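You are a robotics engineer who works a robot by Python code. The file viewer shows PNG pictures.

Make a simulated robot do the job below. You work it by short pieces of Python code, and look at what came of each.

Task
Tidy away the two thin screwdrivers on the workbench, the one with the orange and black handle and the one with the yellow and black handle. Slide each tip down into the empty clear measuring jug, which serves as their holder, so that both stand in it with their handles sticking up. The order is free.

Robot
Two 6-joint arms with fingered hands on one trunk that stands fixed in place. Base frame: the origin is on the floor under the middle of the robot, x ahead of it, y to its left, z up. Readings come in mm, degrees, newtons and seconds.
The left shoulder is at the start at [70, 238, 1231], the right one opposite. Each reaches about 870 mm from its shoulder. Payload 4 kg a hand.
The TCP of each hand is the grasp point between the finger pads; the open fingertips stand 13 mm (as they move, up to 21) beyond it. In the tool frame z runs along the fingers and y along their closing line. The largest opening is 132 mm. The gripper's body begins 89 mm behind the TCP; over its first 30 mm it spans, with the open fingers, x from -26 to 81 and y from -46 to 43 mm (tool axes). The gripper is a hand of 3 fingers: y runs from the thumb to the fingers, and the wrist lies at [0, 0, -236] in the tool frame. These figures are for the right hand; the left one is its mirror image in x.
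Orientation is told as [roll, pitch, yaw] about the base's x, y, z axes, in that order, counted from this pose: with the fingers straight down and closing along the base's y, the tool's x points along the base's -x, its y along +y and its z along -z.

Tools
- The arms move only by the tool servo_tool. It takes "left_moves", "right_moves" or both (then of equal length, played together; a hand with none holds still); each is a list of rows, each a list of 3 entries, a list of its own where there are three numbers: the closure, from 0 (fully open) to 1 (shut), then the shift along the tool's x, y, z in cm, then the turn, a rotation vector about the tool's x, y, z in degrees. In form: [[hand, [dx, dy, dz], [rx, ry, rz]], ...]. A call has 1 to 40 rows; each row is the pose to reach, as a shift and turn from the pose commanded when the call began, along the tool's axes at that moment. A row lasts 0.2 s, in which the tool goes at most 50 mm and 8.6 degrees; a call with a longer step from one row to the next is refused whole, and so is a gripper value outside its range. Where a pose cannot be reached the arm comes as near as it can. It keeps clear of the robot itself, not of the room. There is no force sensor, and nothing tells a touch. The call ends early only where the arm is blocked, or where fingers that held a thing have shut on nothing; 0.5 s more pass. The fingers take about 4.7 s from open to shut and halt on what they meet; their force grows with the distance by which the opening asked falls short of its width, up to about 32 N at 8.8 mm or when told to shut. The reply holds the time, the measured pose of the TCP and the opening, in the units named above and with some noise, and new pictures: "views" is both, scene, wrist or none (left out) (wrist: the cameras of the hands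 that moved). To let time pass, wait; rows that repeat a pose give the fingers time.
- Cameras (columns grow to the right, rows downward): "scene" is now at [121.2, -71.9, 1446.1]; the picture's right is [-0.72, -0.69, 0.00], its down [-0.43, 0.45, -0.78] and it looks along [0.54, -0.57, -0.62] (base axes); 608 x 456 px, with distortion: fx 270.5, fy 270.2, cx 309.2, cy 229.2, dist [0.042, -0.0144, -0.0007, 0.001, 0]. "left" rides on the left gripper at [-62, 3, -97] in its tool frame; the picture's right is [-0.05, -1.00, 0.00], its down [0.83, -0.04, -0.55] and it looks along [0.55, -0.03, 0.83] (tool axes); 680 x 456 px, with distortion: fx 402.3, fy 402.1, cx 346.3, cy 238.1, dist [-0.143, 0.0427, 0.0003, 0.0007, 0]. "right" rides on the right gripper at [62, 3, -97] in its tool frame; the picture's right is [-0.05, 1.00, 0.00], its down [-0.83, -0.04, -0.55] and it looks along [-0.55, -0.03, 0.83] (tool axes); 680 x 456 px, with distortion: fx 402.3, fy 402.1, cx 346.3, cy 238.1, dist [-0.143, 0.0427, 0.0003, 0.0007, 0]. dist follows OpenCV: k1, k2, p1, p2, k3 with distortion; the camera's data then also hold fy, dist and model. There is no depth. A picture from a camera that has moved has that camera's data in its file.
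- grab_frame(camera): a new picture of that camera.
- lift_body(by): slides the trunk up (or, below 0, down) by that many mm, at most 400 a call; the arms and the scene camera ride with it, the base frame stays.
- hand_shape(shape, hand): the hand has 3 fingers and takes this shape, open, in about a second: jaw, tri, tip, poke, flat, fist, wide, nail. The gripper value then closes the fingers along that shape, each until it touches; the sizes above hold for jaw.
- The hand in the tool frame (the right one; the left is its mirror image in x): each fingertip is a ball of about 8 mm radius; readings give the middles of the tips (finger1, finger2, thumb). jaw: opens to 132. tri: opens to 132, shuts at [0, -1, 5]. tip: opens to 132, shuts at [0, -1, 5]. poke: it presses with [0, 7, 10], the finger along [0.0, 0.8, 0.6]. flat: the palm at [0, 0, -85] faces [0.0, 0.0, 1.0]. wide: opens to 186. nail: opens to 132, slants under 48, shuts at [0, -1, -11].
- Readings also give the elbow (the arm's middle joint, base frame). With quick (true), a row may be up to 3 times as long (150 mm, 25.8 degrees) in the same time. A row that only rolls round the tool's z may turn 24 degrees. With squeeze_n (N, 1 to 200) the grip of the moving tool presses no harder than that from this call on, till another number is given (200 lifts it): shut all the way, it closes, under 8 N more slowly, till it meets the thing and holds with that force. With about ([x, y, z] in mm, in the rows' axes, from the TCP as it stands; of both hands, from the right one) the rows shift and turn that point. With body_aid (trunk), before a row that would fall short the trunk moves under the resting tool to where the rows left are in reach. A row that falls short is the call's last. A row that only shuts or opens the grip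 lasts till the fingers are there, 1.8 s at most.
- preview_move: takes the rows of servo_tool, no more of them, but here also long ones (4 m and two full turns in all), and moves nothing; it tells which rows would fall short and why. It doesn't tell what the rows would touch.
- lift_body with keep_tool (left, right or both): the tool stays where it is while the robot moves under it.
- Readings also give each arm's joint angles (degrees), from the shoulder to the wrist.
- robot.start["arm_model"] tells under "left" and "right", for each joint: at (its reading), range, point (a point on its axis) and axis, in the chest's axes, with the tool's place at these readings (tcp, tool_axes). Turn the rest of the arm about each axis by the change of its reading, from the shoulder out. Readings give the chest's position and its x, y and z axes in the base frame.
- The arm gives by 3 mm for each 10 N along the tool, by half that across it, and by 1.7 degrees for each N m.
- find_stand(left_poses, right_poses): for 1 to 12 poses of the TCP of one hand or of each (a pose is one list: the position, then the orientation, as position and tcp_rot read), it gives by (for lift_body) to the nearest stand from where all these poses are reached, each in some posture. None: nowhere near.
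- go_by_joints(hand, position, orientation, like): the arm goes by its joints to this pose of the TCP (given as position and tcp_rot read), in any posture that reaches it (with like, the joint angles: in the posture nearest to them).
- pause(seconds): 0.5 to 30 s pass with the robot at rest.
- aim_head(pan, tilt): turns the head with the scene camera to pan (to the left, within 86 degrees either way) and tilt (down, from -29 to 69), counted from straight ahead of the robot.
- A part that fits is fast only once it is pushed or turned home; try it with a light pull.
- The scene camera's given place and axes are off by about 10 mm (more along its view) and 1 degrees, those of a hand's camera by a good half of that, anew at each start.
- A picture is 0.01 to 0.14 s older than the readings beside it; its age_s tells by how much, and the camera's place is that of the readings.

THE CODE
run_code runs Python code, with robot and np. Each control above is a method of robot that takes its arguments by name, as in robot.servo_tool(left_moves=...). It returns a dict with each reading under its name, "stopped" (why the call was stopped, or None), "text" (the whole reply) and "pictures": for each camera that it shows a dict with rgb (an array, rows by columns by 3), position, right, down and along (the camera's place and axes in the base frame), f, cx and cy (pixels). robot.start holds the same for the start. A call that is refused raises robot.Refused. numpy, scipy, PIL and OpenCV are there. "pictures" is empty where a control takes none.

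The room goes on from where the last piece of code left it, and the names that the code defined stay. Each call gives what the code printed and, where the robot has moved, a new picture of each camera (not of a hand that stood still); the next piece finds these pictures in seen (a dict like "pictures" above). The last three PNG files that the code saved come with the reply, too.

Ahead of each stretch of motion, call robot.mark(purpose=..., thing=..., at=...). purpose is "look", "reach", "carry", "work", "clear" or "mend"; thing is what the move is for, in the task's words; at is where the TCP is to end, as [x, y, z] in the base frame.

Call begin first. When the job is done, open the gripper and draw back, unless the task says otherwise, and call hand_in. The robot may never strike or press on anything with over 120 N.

Request:
begin()

```text
The code runs in /workdir/runs/start0.
clock: 0.0
left_position: [658.9, 236.5, 1242.8]
left_tcp_rot: [0.1, 0.2, 0.1]
left_finger_gap: 132.0
left_shape: jaw
left_fingertips: [[-12.9, 73.6, 4.8], [11.7, 74.5, 5.8], [0.1, -75.1, 4.2]]
left_joint angles: [112.2, 0.0, 0.0, 1.8, 0.0, -114.1, 90.0]
left_elbow: [355.7, 238.3, 1380.9]
right_position: [253.9, -371.1, 1243.2]
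right_tcp_rot: [0.1, -0.1, 0.1]
right_finger_gap: 132.1
right_shape: jaw
right_fingertips: [[11.9, 74.4, 5.8], [-11.3, 74.5, 4.5], [0.0, -75.4, 4.1]]
right_joint angles: [39.8, 120.1, 0.0, 127.4, -43.8, 105.8, 123.1]
right_elbow: [-11.3, -516.3, 1375.3]
trunk travel left (down, up): [-676.0, 264.0]
chest position: [2.6, -1.2, 1231.3]
chest axes: [[1.0, -0.0002, -0.0022], [0.0002, 1.0, 0.0008], [0.0022, -0.0008, 1.0]]
head pan, tilt: [-46.1, 38.2]
at 0 s; pictures: scene, right, left
```

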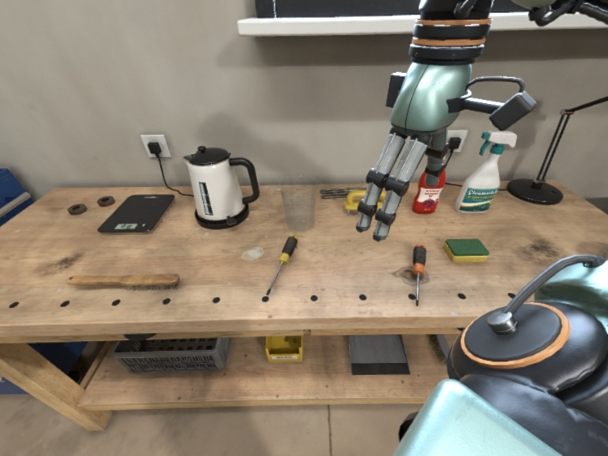

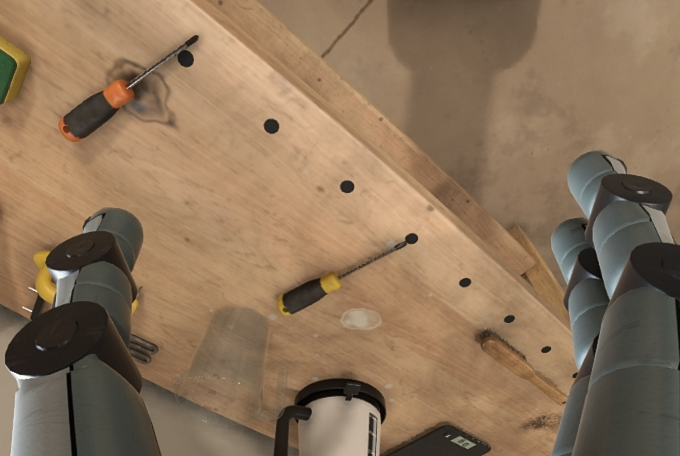

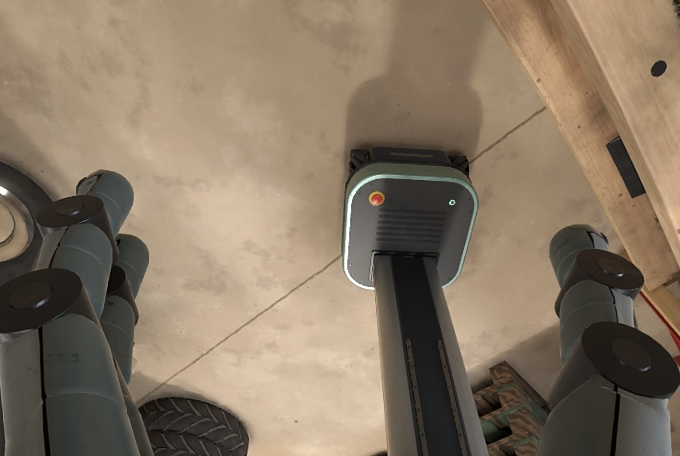

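```python
import cv2, json
from PIL import Image
S=robot.start
print(S.keys())
for k,p in S['pictures'].items():
    print(k,{a:b for a,b in p.items() if a!='rgb'})
print(S['arm_model'])
print(S['text'])
def crop(p,x0,y0,x1,y1,s,name):
    im=p['rgb'][y0:y1,x0:x1]
    im=cv2.resize(im,None,fx=s,fy=s,interpolation=cv2.INTER_CUBIC)
    Image.fromarray(im).save(name)
P0=S['pictures']
crop(P0['scene'],230,160,470,320,5,'a.png')
crop(P0['right'],0,0,680,456,2,'b.png')
```

```text
dict_keys(['stopped', 'text', 'clock', 'left_position', 'left_tcp_rot', 'left_finger_gap', 'left_shape', 'left_fingertips', 'left_joint angles', 'left_elbow', 'right_position', 'right_tcp_rot', 'right_finger_gap', 'right_shape', 'right_fingertips', 'right_joint angles', 'right_elbow', 'trunk travel left (down, up)', 'chest position', 'chest axes', 'head pan, tilt', 'pictures', 'arm_model'])
scene {'position': array([ 121.2,  -71.9, 1446.1]), 'right': array([-0.7212, -0.6927,  0.001 ]), 'down': array([-0.4299,  0.4465, -0.7847]), 'along': array([ 0.5431, -0.5664, -0.6198]), 'f': 270.5, 'cx': 309.2, 'cy': 229.2, 'fy': 270.2, 'dist': array([ 0.042 , -0.0144, -0.0007,  0.001 ,  0.    ]), 'model': 'radial', 'age_s': 0.029}
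right {'position': array([ 190.7, -368.4, 1339.5]), 'right': array([0.0529, 0.9986, 0.0011]), 'down': array([ 0.8299, -0.0446,  0.5562]), 'along': array([ 0.5555, -0.0285, -0.831 ]), 'f': 402.3, 'cx': 346.3, 'cy': 238.1, 'fy': 402.1, 'dist': array([-0.143 ,  0.0427,  0.0003,  0.0007,  0.    ]), 'model': 'radial', 'age_s': 0.024}
left {'position': array([ 721.8,  239.8, 1342.4]), 'right': array([ 0.0508, -0.9988, -0.001 ]), 'down': array([-0.8288, -0.0427,  0.558 ]), 'along': array([-0.5573, -0.0274, -0.8299]), 'f': 402.3, 'cx': 346.3, 'cy': 238.1, 'fy': 402.1, 'dist': array([-0.143 ,  0.0427,  0.0003,  0.0007,  0.    ]), 'model': 'radial', 'age_s': 0.02}
{'left': {'at': [112.23, 0.0, 0.0, 1.82, 0.0, -114.08, 90.0], 'range': [[-66.0, 170.0], [-23.0, 147.0], [0.0, 0.0], [2.0, 144.0], [-164.0, 164.0], [-115.0, 115.0], [-172.0, 172.0]], 'point': [[67.2, 168.9, 0.4], [67.2, 238.7, 0.4], [156.2, 238.7, 37.0], [352.3, 238.8, 150.0], [456.6, 238.9, 164.1], [652.3, 238.9, 252.0], [652.4, 238.9, 197.0]], 'axis': [[0.0, -1.0, 0.0008], [-0.3805, 0.0008, 0.9248], [0.0, 0.0, 0.0], [0.0, -1.0, 0.0009], [-0.9122, -0.0004, -0.4097], [0.0001, -1.0, 0.0008], [-0.0018, 0.0008, 1.0]], 'slides': [False, False, False, False, False, False, False], 'tcp': [652.7, 238.8, 15.6], 'tool_axes': [[-1.0, -0.0001, -0.0018], [-0.0001, 1.0, -0.0008], [0.0018, -0.0008, -1.0]]}, 'right': {'at': [39.84, 120.12, 0.0, 127.45, -43.8, 105.77, 123.11], 'range': [[-66.0, 170.0], [-23.0, 147.0], [0.0, 0.0], [2.0, 144.0], [-164.0, 164.0], [-115.0, 115.0], [-172.0, 172.0]], 'point': [[67.2, -166.8, 0.7], [67.2, -236.6, 0.8], [36.2, -319.8, 37.8], [-13.2, -513.8, 143.5], [74.3, -481.2, 192.2], [246.9, -368.3, 251.3], [247.2, -368.4, 196.3]], 'axis': [[0.0, -1.0, 0.0008], [-0.7664, -0.0005, -0.6424], [0.0, 0.0, 0.0], [-0.5556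, 0.5024, 0.6624], [0.8045, 0.5262, 0.2757], [-0.5464, 0.8375, -0.004], [0.0056, -0.0011, -1.0]], 'slides': [False, False, False, False, False, False, False], 'tcp': [248.2, -368.6, 15.0], 'tool_axes': [[-1.0, -0.0003, -0.0056], [-0.0003, 1.0, -0.0011], [0.0056, -0.0011, -1.0]]}}
clock: 0.0
left_position: [658.9, 236.5, 1242.8]
left_tcp_rot: [0.1, 0.2, 0.1]
left_finger_gap: 132.0
left_shape: jaw
left_fingertips: [[-12.9, 73.6, 4.8], [11.7, 74.5, 5.8], [0.1, -75.1, 4.2]]
left_joint angles: [112.2, 0.0, 0.0, 1.8, 0.0, -114.1, 90.0]
left_elbow: [355.7, 238.3, 1380.9]
right_position: [253.9, -371.1, 1243.2]
right_tcp_rot: [0.1, -0.1, 0.1]
right_finger_gap: 132.1
right_shape: jaw
right_fingertips: [[11.9, 74.4, 5.8], [-11.3, 74.5, 4.5], [0.0, -75.4, 4.1]]
right_joint angles: [39.8, 120.1, 0.0, 127.4, -43.8, 105.8, 123.1]
right_elbow: [-11.3, -516.3, 1375.3]
trunk travel left (down, up): [-676.0, 264.0]
chest position: [2.6, -1.2, 1231.3]
chest axes: [[1.0, -0.0002, -0.0022], [0.0002, 1.0, 0.0008], [0.0022, -0.0008, 1.0]]
head pan, tilt: [-46.1, 38.2]
at 0 s; pictures: a.png, b.png
```

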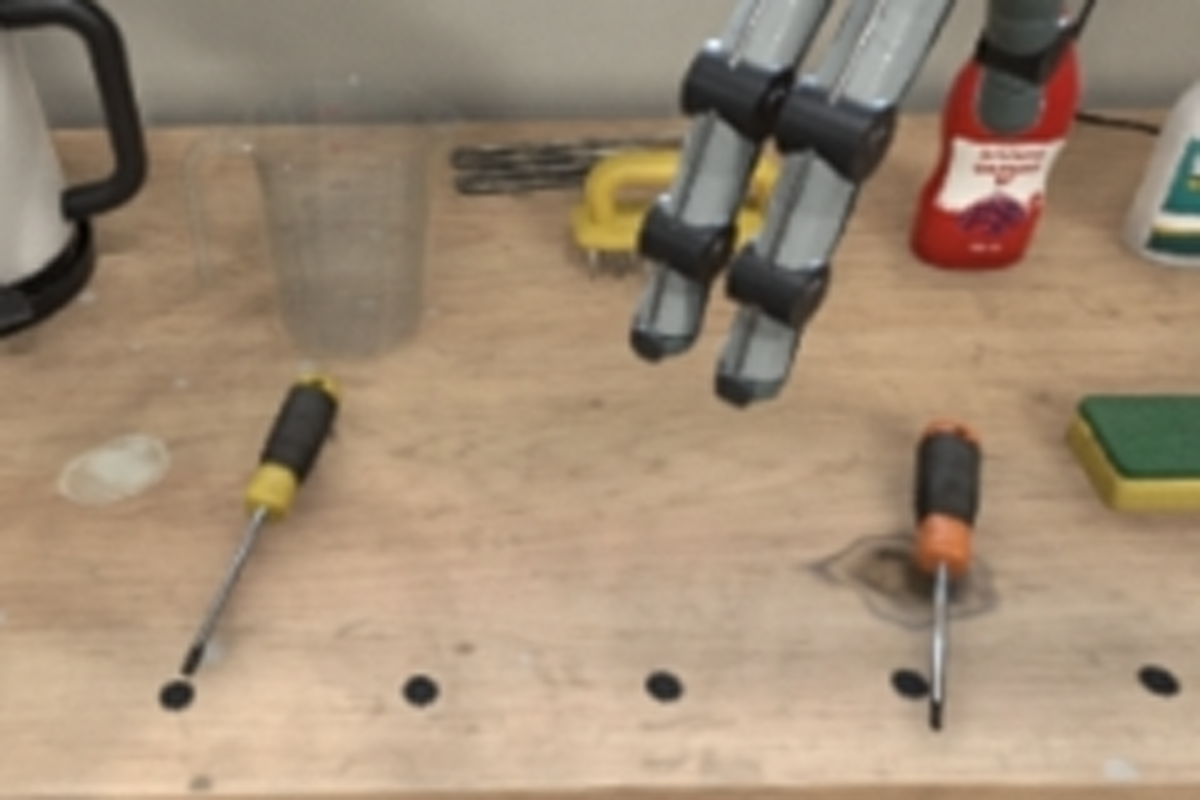

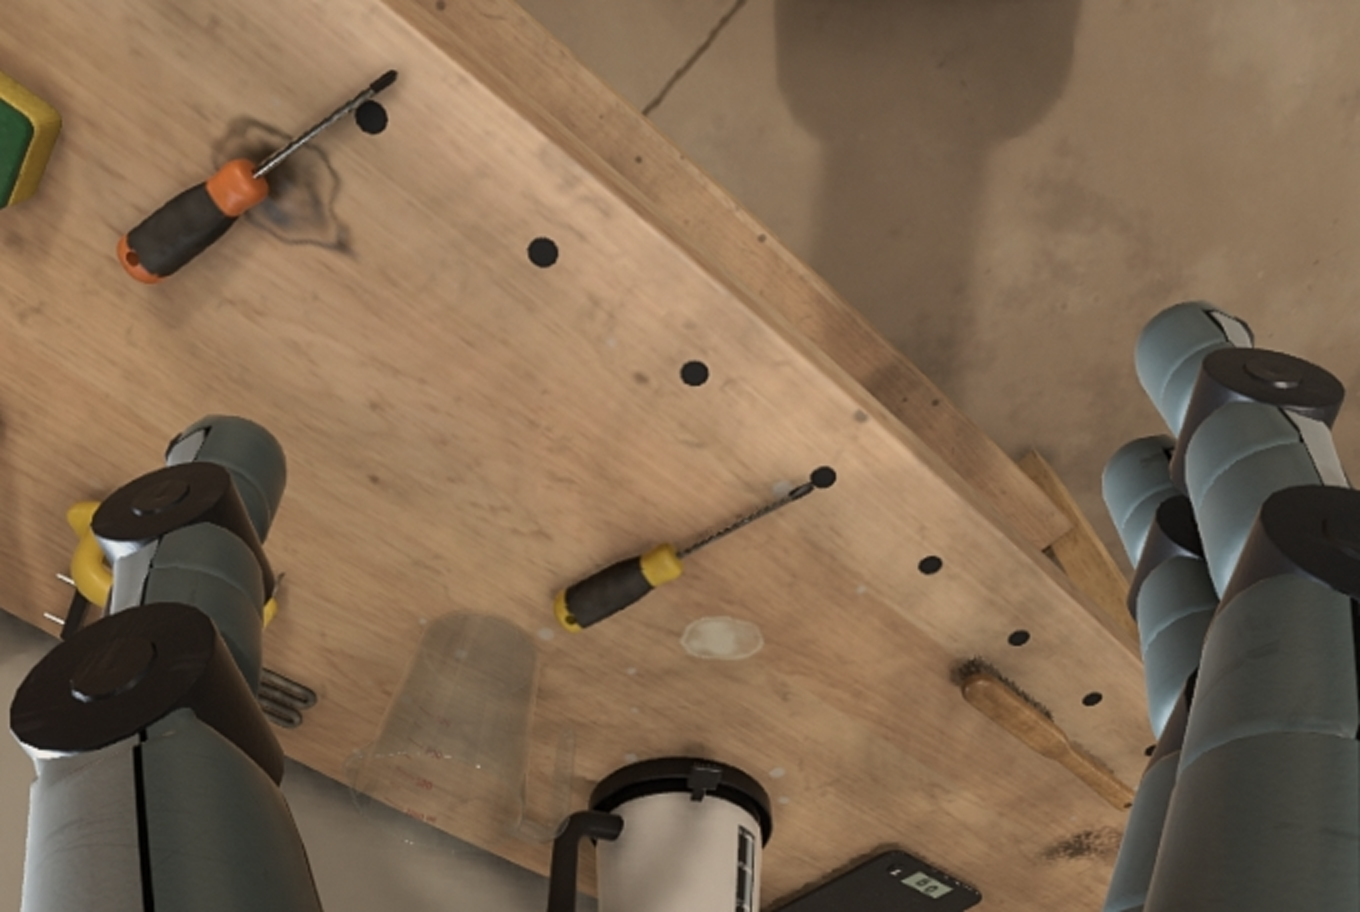

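```python
def Kd(p): return np.array([[p['f'],0,p['cx']],[0,p['fy'],p['cy']],[0,0,1.]]),np.array(p['dist'],float)
def Rc(p): return np.array([p['right'],p['down'],p['along']],float)
def ray(p,uv):
    K,d=Kd(p)
    n=cv2.undistortPointsIter(np.array([[uv]],float),K,d,None,None,(3,100,1e-9))[0,0]
    v=Rc(p).T@np.array([n[0],n[1],1]); return np.array(p['position'],float),v/np.linalg.norm(v)
def proj(p,X):
    K,d=Kd(p); X=np.atleast_2d(np.array(X,float))
    c=(X-p['position'])@Rc(p).T
    return cv2.projectPoints(c,np.zeros(3),np.zeros(3),K,d)[0][:,0]
def onz(p,uv,z):
    o,v=ray(p,uv); return o+v*(z-o[2])/v[2]
def tri(*obs):
    A=np.zeros((3,3));b=np.zeros(3);rs=[ray(p,uv) for p,uv in obs]
    for o,v in rs:
        M=np.eye(3)-np.outer(v,v);A+=M;b+=M@o
    X=np.linalg.solve(A,b)
    return X,[round(float(np.linalg.norm(np.cross(X-o,v))),1) for o,v in rs]
np.set_printoptions(precision=1,suppress=True)
sc,rt=P0['scene'],P0['right']
a=lambda x,y:(230+(x+.5)/5-.5,160+(y+.5)/5-.5)
b=lambda x,y:((x+.5)/2-.5,(y+.5)/2-.5)
pts={'h1':(a(177,694),b(823,476)),'h2':(a(421,690),b(694,373)),'h3':(a(664,686),b(543,252)),'h4':(a(910,683),b(371,117)),
'ytip':(a(189,672),b(812,486)),'yneck':(a(263,512),b(680,557)),'yend':(a(320,380),b(562,614)),
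'otip':(a(936,727),b(395,73)),'oneck':(a(942,566),b(257,174)),'oend':(a(951,428),b(126,266)),'stain':(a(114,468),b(722,638))}
for k,(u,v) in pts.items(): print(k,*tri((sc,u),(rt,v)))
crop(sc,260,165,335,240,12,'a.png')
crop(rt,160,290,310,440,6,'b.png')
```

```text
h1 [ 488.2 -297.9  900. ] [0.3, 0.3]
h2 [ 402.2 -378.8  907.6] [2.6, 2.6]
h3 [ 318.  -456.4  916.3] [4.9, 4.9]
h4 [ 236.8 -533.2  922.2] [8.1, 8.1]
ytip [ 488.5 -306.4  909.6] [0.8, 0.8]
yneck [ 531.3 -394.7  925.2] [0.1, 0.1]
yend [ 570.8 -478.1  940.2] [4.2, 4.2]
otip [ 216.6 -515.7  924.7] [8.7, 8.7]
oneck [ 254.  -587.2  947.9] [8.0, 8.0]
oend [ 288.1 -658.   971.5] [6.2, 6.2]
stain [ 631.5 -369.5  906.1] [2.6, 2.6]
at 0 s; pictures: a.png, b.png
```

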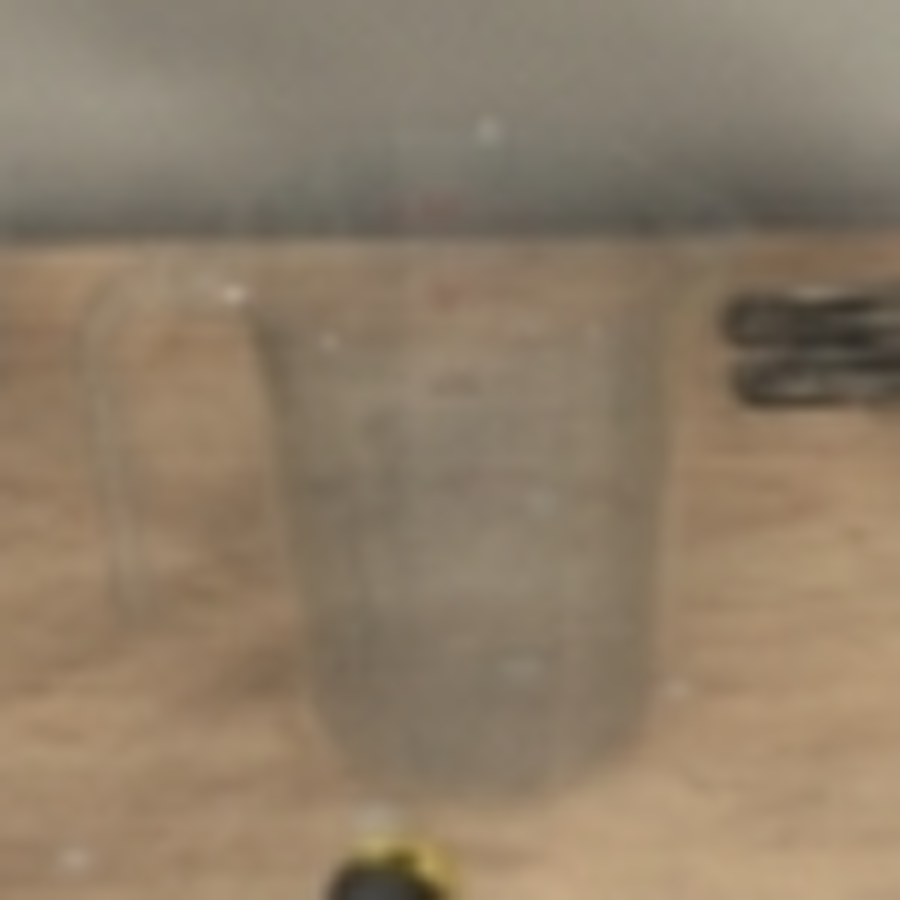

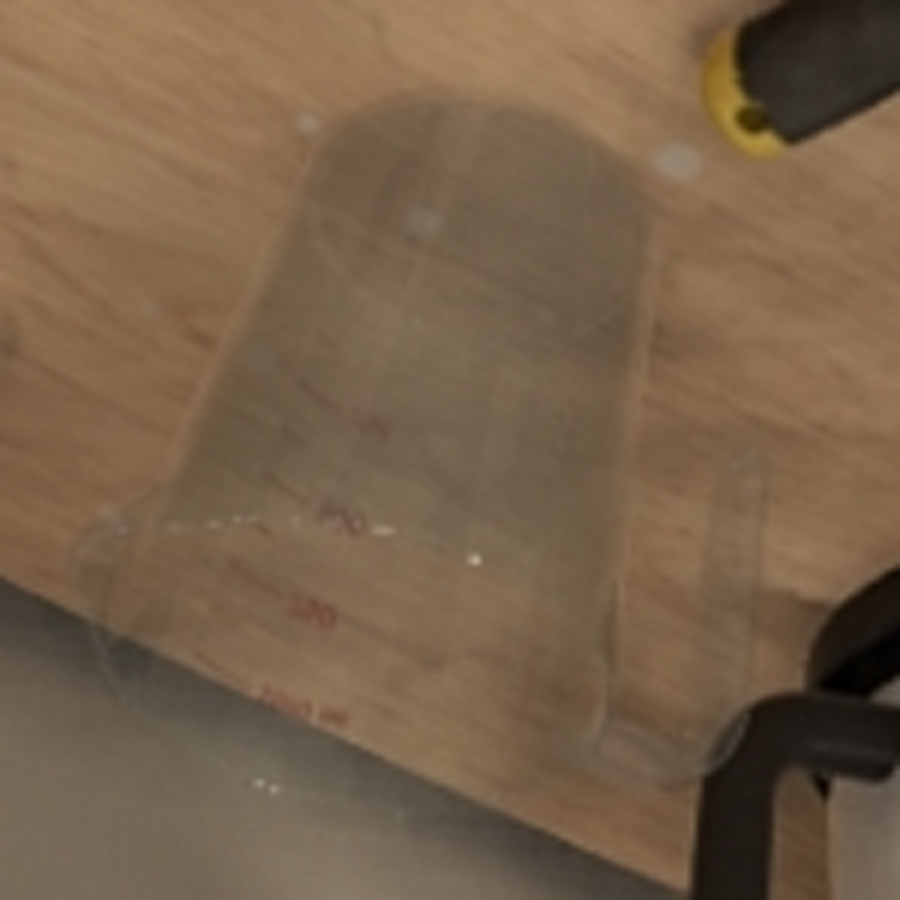

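```python
def avg(cam,n=6):
    fs=[robot.grab_frame(camera=cam) for i in range(n)]
    ps=[f['pictures'][cam] for f in fs]
    p=dict(ps[-1]); p['rgbf']=np.mean([q['rgb'].astype(np.float32) for q in ps],0); p['rgb']=np.clip(p['rgbf']+.5,0,255).astype(np.uint8)
    for k in ['position','right','down','along']: p[k]=np.mean([q[k] for q in ps],0)
    p['last']=fs[-1]
    return p
sc=avg('scene',10); rt=avg('right',10)
print(sc['last']['text']); print(sc['position'],rt['position'])
def ortho(p,z,x0,x1,y0,y1,s=1.):
    xs=np.arange(x0,x1,1/s); ys=np.arange(y1,y0,-1/s)
    X,Y=np.meshgrid(xs,ys)
    P=np.stack([X,Y,np.full_like(X,z)],-1).reshape(-1,3)
    c=(P-p['position'])@Rc(p).T
    x=c[:,0]/c[:,2];y=c[:,1]/c[:,2];r2=x*x+y*y;k1,k2,p1,p2,_=p['dist']
    f=1+k1*r2+k2*r2*r2
    u=p['f']*(x*f+2*p1*x*y+p2*(r2+2*x*x))+p['cx'];v=p['fy']*(y*f+p1*(r2+2*y*y)+2*p2*x*y)+p['cy']
    return cv2.remap(p['rgb'],u.reshape(X.shape).astype(np.float32),v.reshape(X.shape).astype(np.float32),cv2.INTER_CUBIC)
Image.fromarray(np.hstack([ortho(sc,900,100,900,-850,0),ortho(rt,900,100,900,-850,0)])).save('a.png')
def enh(p,x0,y0,x1,y1,s,name,g=3,sig=4):
    im=p.get('rgbf',p['rgb'].astype(np.float32))
    bl=cv2.GaussianBlur(im,(0,0),sig)
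    im=np.clip(bl+(im-bl)*g,0,255)[y0:y1,x0:x1]
    im=np.clip(cv2.resize(im,None,fx=s,fy=s,interpolation=cv2.INTER_CUBIC),0,255).astype(np.uint8)
    if name: Image.fromarray(im).save(name)
    return im
enh(sc,260,165,335,240,12,'b.png');enh(rt,160,290,310,440,6,'c.png');
```

```text
taken
[ 121.2  -71.9 1446.1] [ 190.7 -368.4 1339.5]
at 0 s; pictures: a.png, b.png, c.png
```

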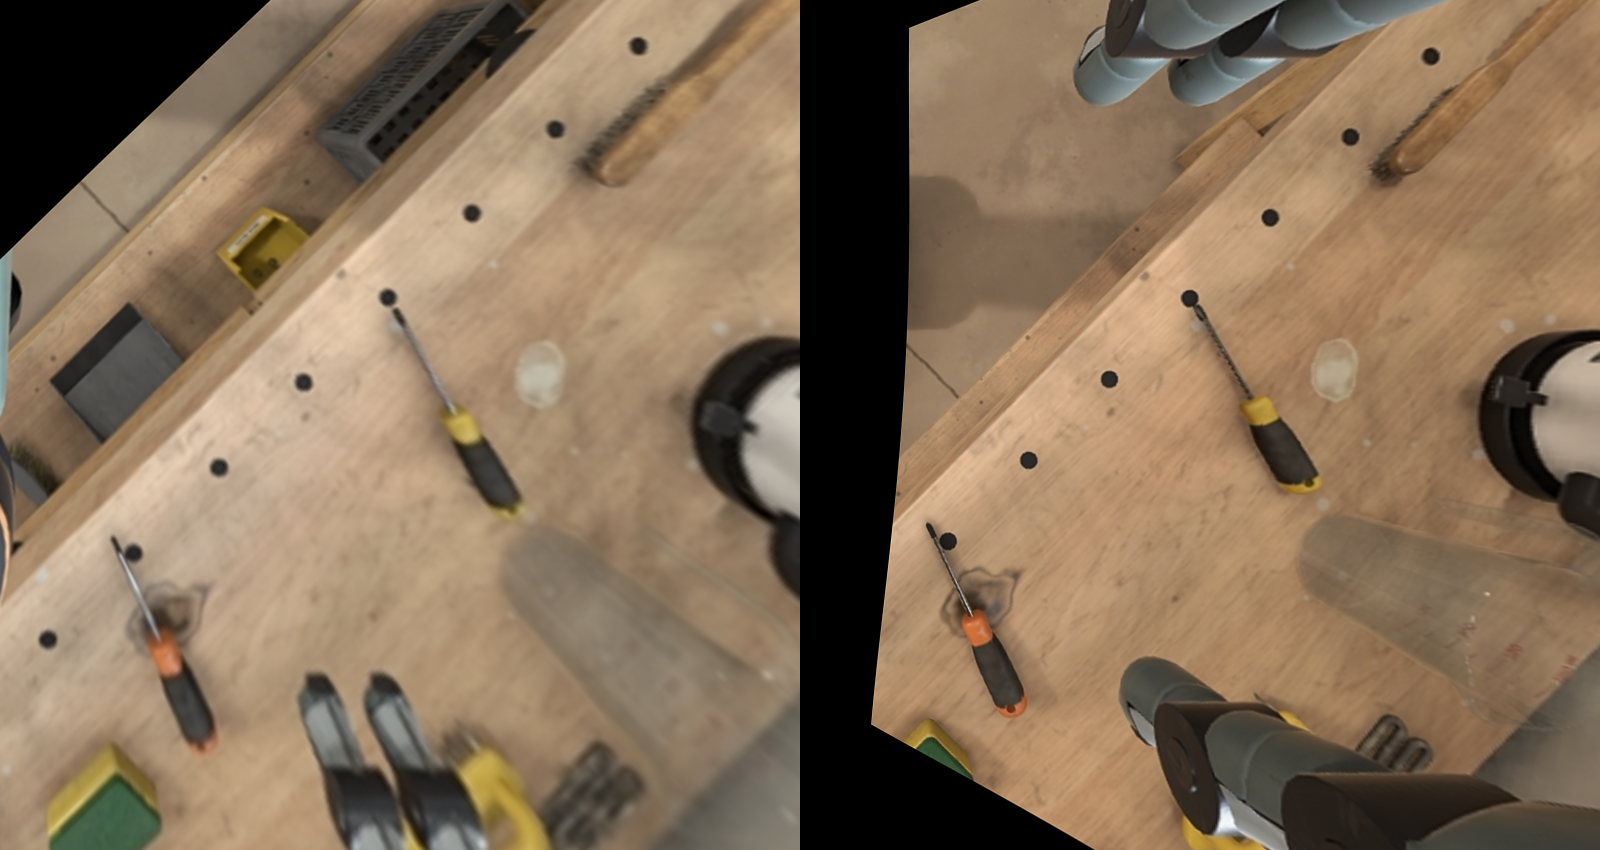

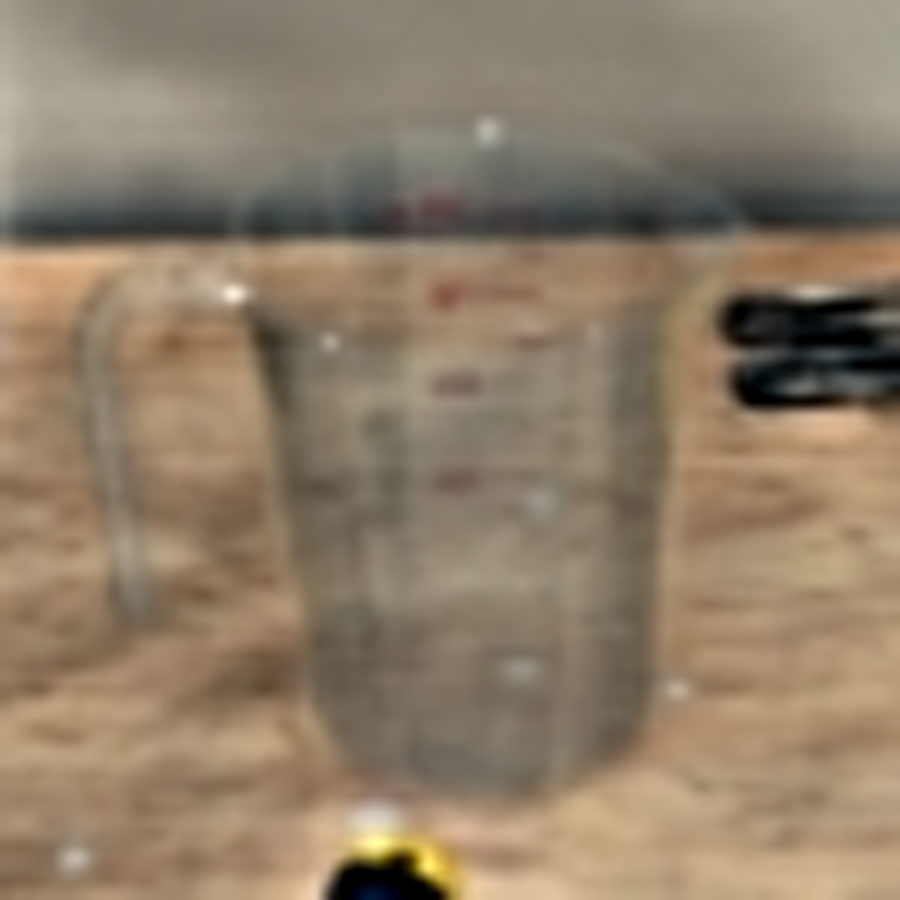

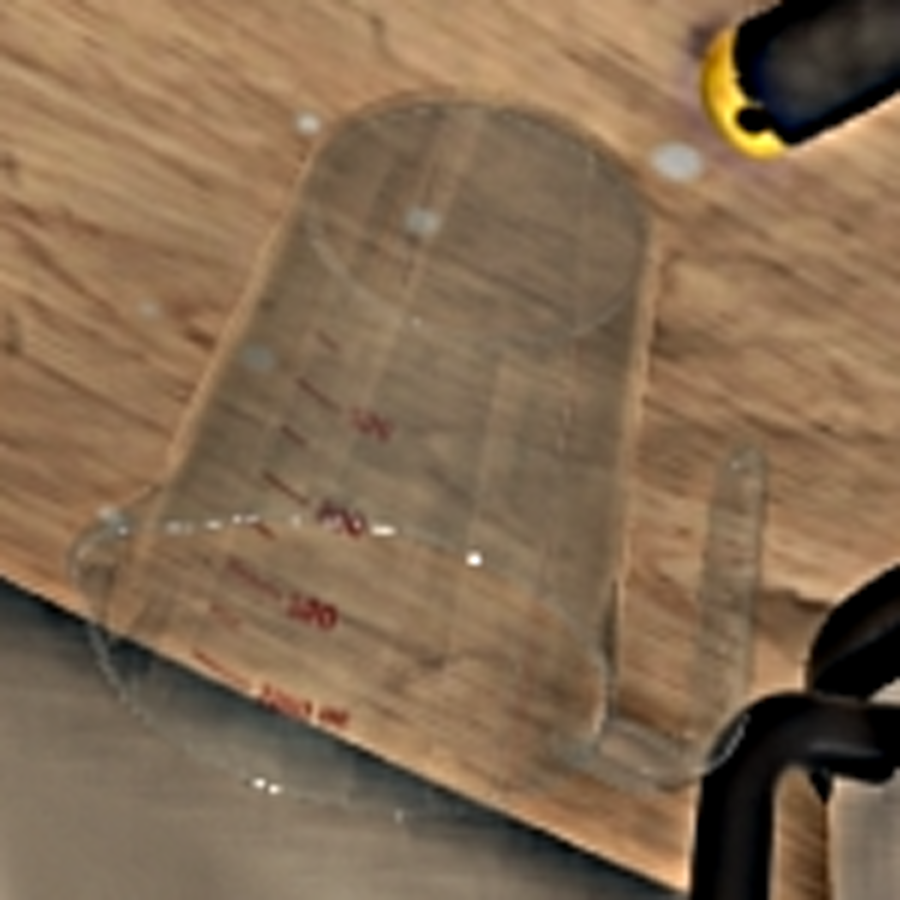

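```python
from scipy.optimize import least_squares
from scipy.spatial.transform import Rotation as Rot
def blob(p,uv,r=6,dark=True):
    g=p['rgb'].astype(float).mean(2); u,v=uv
    for _ in range(3):
        x0,y0=int(round(u)),int(round(v))
        w=g[y0-r:y0+r+1,x0-r:x0+r+1]
        bg=np.median(np.r_[w[0],w[-1],w[:,0],w[:,-1]]); w=(bg-w) if dark else (w-bg)
        w=np.clip(w-0.3*w.max(),0,None)
        yy,xx=np.mgrid[-r:r+1,-r:r+1]; u=x0+(w*xx).sum()/w.sum(); v=y0+(w*yy).sum()/w.sum()
    return np.array([u,v])
oa=ortho(sc,900,100,900,-850,0); ob=ortho(rt,900,100,900,-850,0)
seeds={'h-2':((638,46),(631,56)),'h-1':((555,129),(551,137)),'h0':((472,213),(470,217)),'h1':((388,297),(389,298)),'h2':((304,382),(309,379)),'h3':((219,467),(229,460)),'h4':((133,552),(148,541)),
'stain':((540,374),(535,370)),'s1':((342,274),(345,276)),'s2':((305,417),(311,412)),'s3':((719,328),(707,326)),'s4':((766,322),(752,320)),'s5':((574,451),(567,442)),'s6':((493,265),(490,267)),'s7':((207,586),(219,573)),'s8':((348,577),(353,562))}
obs={}
for k,(A,B) in seeds.items():
    ua=proj(sc,[100+A[0],-A[1],900])[0]; ub=proj(rt,[100+B[0],-B[1],900])[0]
    if k in('h-2','h-1','h0','h2','h3'): ua=blob(sc,ua,7);ub=blob(rt,ub,11)
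    if k in('s1','s2','s8'): ua=blob(sc,ua,3);ub=blob(rt,ub,5)
    if k in('s3','s4','s5'): ua=blob(sc,ua,3,False);ub=blob(rt,ub,5,False)
    obs[k]=[('sc',ua),('rt',ub)]
R0=np.diag([-1.,1,-1])
def Rt(rpy): return Rot.from_euler('xyz',rpy,degrees=True).as_matrix()@R0
def rpy(R): return Rot.from_matrix(R@R0.T).as_euler('xyz',degrees=True)
def corr(p,e):
    q=dict(p); R=Rc(p); q['position']=np.array(p['position'])+R.T@e[:3]
    R2=Rot.from_rotvec(np.radians(e[3:])).as_matrix()@R
    q['right'],q['down'],q['along']=R2; return q
views={'sc':(sc,0),'rt':(rt,1)}
def ba(obs,views,free={}):
    ks=list(obs); fk=list(free)
    x0=np.r_[np.zeros(12),900,np.concatenate([onz(views[obs[k][0][0]][0],obs[k][0][1],900)[:2] for k in ks])]
    for k in fk: x0=np.r_[x0,tri(*[(views[n][0],u) for n,u in free[k]])[0]]
    def res(x):
        V={n:corr(p,x[6*c:6*c+6]) for n,(p,c) in views.items()}
        r=list(x[:12]/np.array([6,6,10,.6,.6,.6,3.5,3.5,5,.35,.35,.35]))
        for i,k in enumerate(ks):
            X=np.r_[x[13+2*i:15+2*i],x[12]]
            for n,u in obs[k]: r+=list((proj(V[n],X)[0]-u)/(.4 if n in('sc','rt') else 1.))
        j=13+2*len(ks)
        for i,k in enumerate(fk):
            for n,u in free[k]: r+=list((proj(V[n],x[j+3*i:j+3*i+3])[0]-u)/1.)
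        return np.array(r)
    s=least_squares(res,x0); C=np.linalg.inv(s.jac.T@s.jac)
    print('err',np.round(s.x[:13],2).tolist(),'\nsd',np.round(np.sqrt(np.diag(C))[:13],2).tolist(),'rms',np.sqrt(np.mean(s.fun**2)))
    return s.x,{k:s.x[13+2*i:15+2*i] for i,k in enumerate(ks)}
x,L=ba(obs,views); print(L)
print([np.linalg.norm(L[a_]-L[b_]) for a_,b_ in [('h-2','h-1'),('h-1','h0'),('h2','h3')]])
scc=corr(sc,x[:6]); rtc=corr(rt,x[6:12])
Rr=Rt(S['right_tcp_rot']); tips=np.array(S['right_fingertips'])@Rr.T+S['right_position']
def draw(p,box,s,name,items,g=1):
    x0,y0,x1,y1=box; im=enh(p,x0,y0,x1,y1,s,None,g).copy()
    for uv,col in items:
        for u in np.atleast_2d(uv): cv2.circle(im,(int((u[0]-x0+.5)*s),int((u[1]-y0+.5)*s)),2,col,-1)
    Image.fromarray(im).save(name)
draw(sc,(340,110,470,250),7,'a.png',[(proj(sc,tips),(255,0,0)),(proj(scc,tips),(0,255,0))])
draw(rt,(0,0,680,456),2,'b.png',[(proj(rt,tips),(255,0,0)),(proj(rtc,tips),(0,255,0))])
```

```text
err [-4.81, 6.17, 14.56, 0.24, 0.56, -0.11, -1.12, 0.54, -6.02, -0.14, -0.05, -0.09, 879.14] 
sd [4.81, 4.22, 7.85, 0.28, 0.35, 0.26, 3.47, 3.12, 4.37, 0.29, 0.26, 0.28, 14.52] rms 0.7203228998154656
{'h-2': array([757.8, -38.7]), 'h-1': array([ 673. , -123.8]), 'h0': array([ 587.8, -209.1]), 'h1': array([ 502.6, -294.4]), 'h2': array([ 417.7, -380. ]), 'h3': array([ 332.3, -465.7]), 'h4': array([ 247.1, -551.4]), 'stain': array([ 656.5, -370.8]), 's1': array([ 451.4, -268.6]), 's2': array([ 419.3, -414.6]), 's3': array([ 837.1, -322.8]), 's4': array([ 889.5, -310.9]), 's5': array([ 687.7, -447.2]), 's6': array([ 609.3, -261.7]), 's7': array([ 322. , -585.2]), 's8': array([ 459.1, -560.3])}
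[np.float64(120.23310514149622), np.float64(120.52685247969553), np.float64(120.94050023072973)]
at 0 s; pictures: a.png, b.png
```

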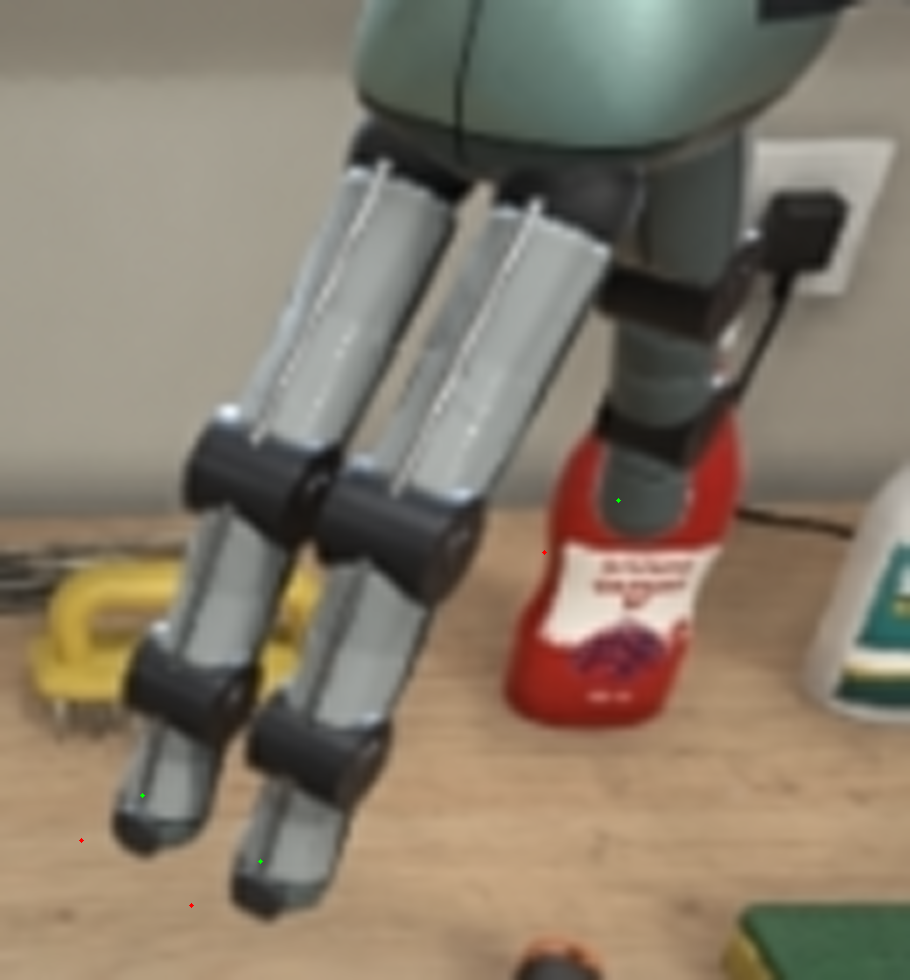

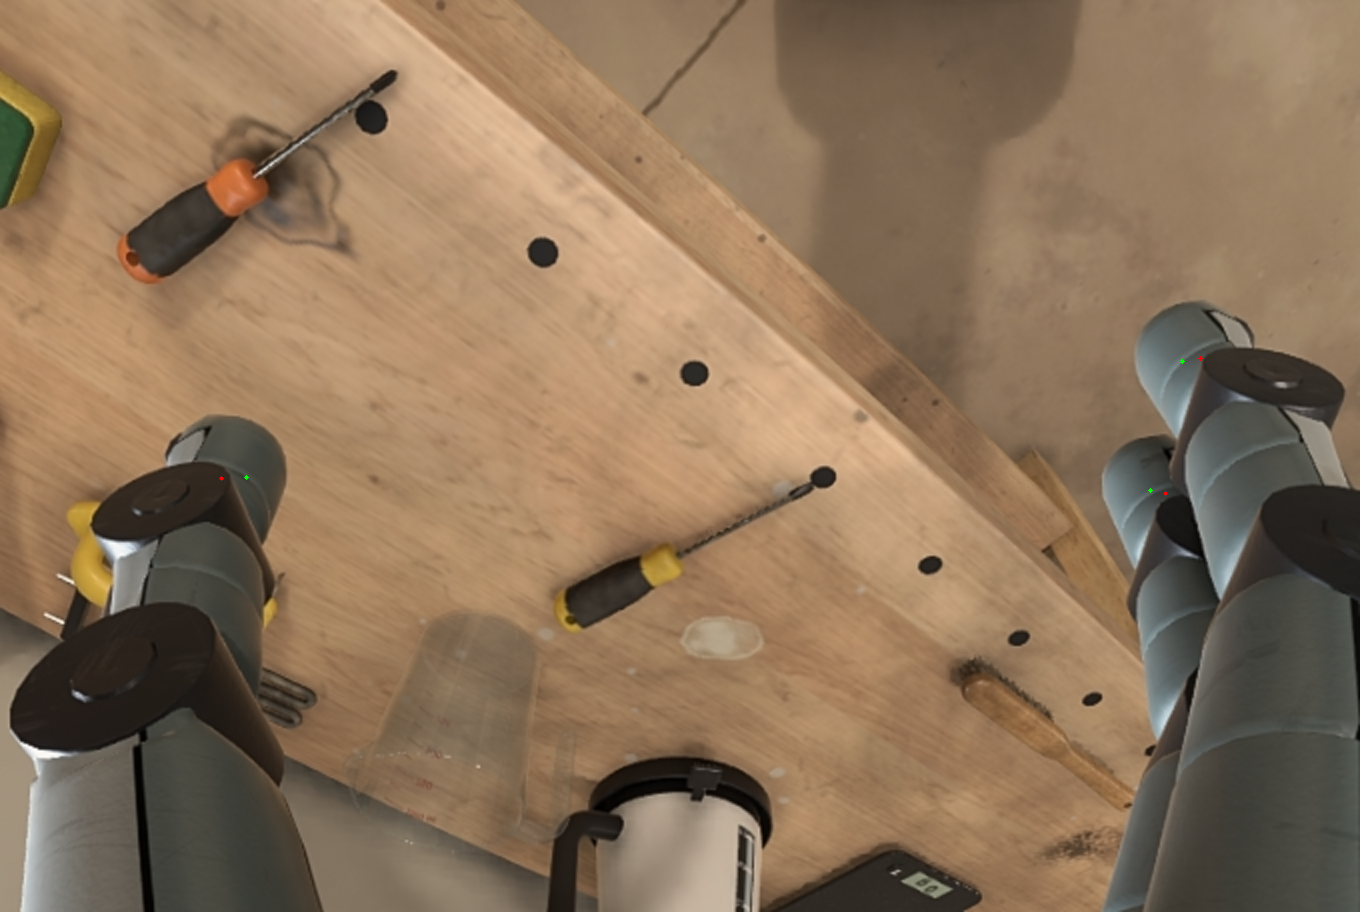

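```python
cr=lambda x0,y0,s:(lambda x,y:np.array([x0+(x+.5)/s-.5,y0+(y+.5)/s-.5]))
c7=cr(340,110,7)
known=[('sc',tips[0],c7(283,868),.8),('sc',tips[1],c7(162,808),.8),('sc',tips[2],c7(645,497),.8),
('rt',tips[0],b(1194,358),4),('rt',tips[1],b(1157,489),4),('rt',tips[2],b(226,476),4)]
def ba(obs,views,free={},known=[]):
    ks=list(obs); fk=list(free)
    x0=np.r_[np.zeros(12),880,np.concatenate([onz(views[obs[k][0][0]][0],obs[k][0][1],880)[:2] for k in ks])]
    for k in fk: x0=np.r_[x0,tri(*[(views[n][0],u) for n,u in free[k]])[0]]
    vn=list(views); n0=len(x0); x0=np.r_[x0,np.zeros(6*len(vn))]
    def mk(x): return {n:corr(views[n][0],x[6*views[n][1]:6*views[n][1]+6]+x[n0+6*i:n0+6*i+6]) for i,n in enumerate(vn)}
    def res(x):
        V=mk(x)
        r=list(x[:12]/np.array([7,7,12,.7,.7,.7,4,4,6,.4,.4,.4]))+list(x[n0:]/np.tile([.4,.4,.4,.1,.1,.1],len(vn)))
        for i,k in enumerate(ks):
            X=np.r_[x[13+2*i:15+2*i],x[12]]
            for n,u in obs[k]: r+=list((proj(V[n],X)[0]-u)/(.4 if n in('sc','rt') else .8))
        j=13+2*len(ks)
        for i,k in enumerate(fk):
            for n,u in free[k]: r+=list((proj(V[n],x[j+3*i:j+3*i+3])[0]-u)/1.)
        for n,X,u,sd in known: r+=list((proj(V[n],X)[0]-u)/sd)
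        return np.array(r)
    s=least_squares(res,x0); C=np.linalg.inv(s.jac.T@s.jac)
    print('err',np.round(s.x[:13],2).tolist(),'\nsd',np.round(np.sqrt(np.diag(C))[:13],2).tolist(),'rms',np.sqrt(np.mean(s.fun**2)))
    return s.x,{k:s.x[13+2*i:15+2*i] for i,k in enumerate(ks)},mk(s.x)
x,L,V=ba(obs,views,known=known); ZT=x[12]
print([np.linalg.norm(L[a_]-L[b_]) for a_,b_ in [('h-2','h-1'),('h-1','h0'),('h2','h3')]])
scc,rtc=V['sc'],V['rt']
T={}
for k,(u,v) in pts.items():
    T[k],e=tri((scc,u),(rtc,v)); print(k,T[k],e)
for c in 'yo': print(c,np.linalg.norm(T[c+'tip']-T[c+'neck']),np.linalg.norm(T[c+'end']-T[c+'neck']))
c12=cr(260,165,12);c6=cr(160,290,6)
rim=[(scc,c12(*u)) for u in [(488,130),(330,342),(232,235),(300,160),(440,358),(595,330),(600,150)]]+[(rtc,c6(*u)) for u in [(245,519),(297,520),(382,529),(474,558),(560,610),(607,680),(265,785),(398,815),(180,745)]]
foot=[(scc,c12(*u)) for u in [(480,803),(350,765),(620,760)]]+[(rtc,c6(*u)) for u in [(320,145),(380,100),(450,88),(540,108),(620,160),(655,230),(590,330),(415,325),(330,260)]]
def fitc(o,z=None):
    f=lambda q:[np.linalg.norm(onz(p,u,z or q[3])[:2]-q[:2])-q[2] for p,u in o]
    s=least_squares(f,[650,-570,50,1020]); return s.x,s.fun
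print(fitc(rim),fitc(foot,ZT+2))
def circ(c,r,z,n=48):
    t=np.linspace(0,2*np.pi,n,endpoint=False); return np.c_[c[0]+r*np.cos(t),c[1]+r*np.sin(t),np.full(n,z)]
q=fitc(rim)[0];f_=fitc(foot,ZT+2)[0]
J=np.r_[circ(q,q[2],q[3]),circ(f_,f_[2],ZT+2)]
draw(sc,(260,165,335,240),12,'a.png',[(proj(scc,J),(0,255,0))],3)
draw(rt,(160,290,310,440),6,'b.png',[(proj(rtc,J),(0,255,0))],3)
Image.fromarray(np.vstack([enh(rt,45,25,225,150,6,None,1),enh(rt,260,215,440,330,6,None,1)])).save('c.png')
```

```text
err [-6.86, 3.53, 19.6, 0.49, 0.59, -0.1, -0.34, 0.81, -1.35, -0.03, -0.17, -0.09, 880.39] 
sd [1.84, 1.69, 4.48, 0.27, 0.37, 0.26, 1.16, 1.03, 1.16, 0.29, 0.27, 0.26, 6.66] rms 0.6576147257191457
[np.float64(119.550550823466), np.float64(119.79451688795842), np.float64(119.83608236409744)]
h1 [ 502.3 -293.3  882.4] [0.9, 0.9]
h2 [ 418.2 -378.   882.8] [0.3, 0.3]
h3 [ 333.7 -461.8  884.2] [0.3, 0.3]
h4 [ 249.4 -545.6  885.6] [0.1, 0.1]
ytip [ 503.1 -302.1  891.5] [0.2, 0.2]
yneck [ 553.8 -395.1  898.6] [0.2, 0.2]
yend [ 602.9 -486.3  905.1] [3.1, 3.1]
otip [ 227.4 -524.8  892.6] [0.3, 0.3]
oneck [ 270.4 -612.2  900.4] [0.1, 0.1]
oend [ 314.5 -710.3  903.9] [1.0, 1.0]
stain [ 655.1 -367.9  881.7] [1.1, 1.1]
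y 106.15850005041693 103.77499685223563
o 97.63278989063485 107.6409312306513
(array([ 660.7, -565. ,   57.9, 1027.1]), array([ 0.5, -0.8,  0.6,  3.3, -2.1, -3.7, -0.2,  2.5,  1.3,  1.3,  0.9,
        0.7, -0.4, -2.3, -1.3, -0.4])) (array([ 661.7, -567. ,   48.6, 1020. ]), array([-1.3, -1.5, -1. , -0.4,  0.9,  1.6,  0.7,  0.4,  0.1,  1.3,  0.5,
       -1.1]))
at 0 s; pictures: a.png, b.png, c.png
```

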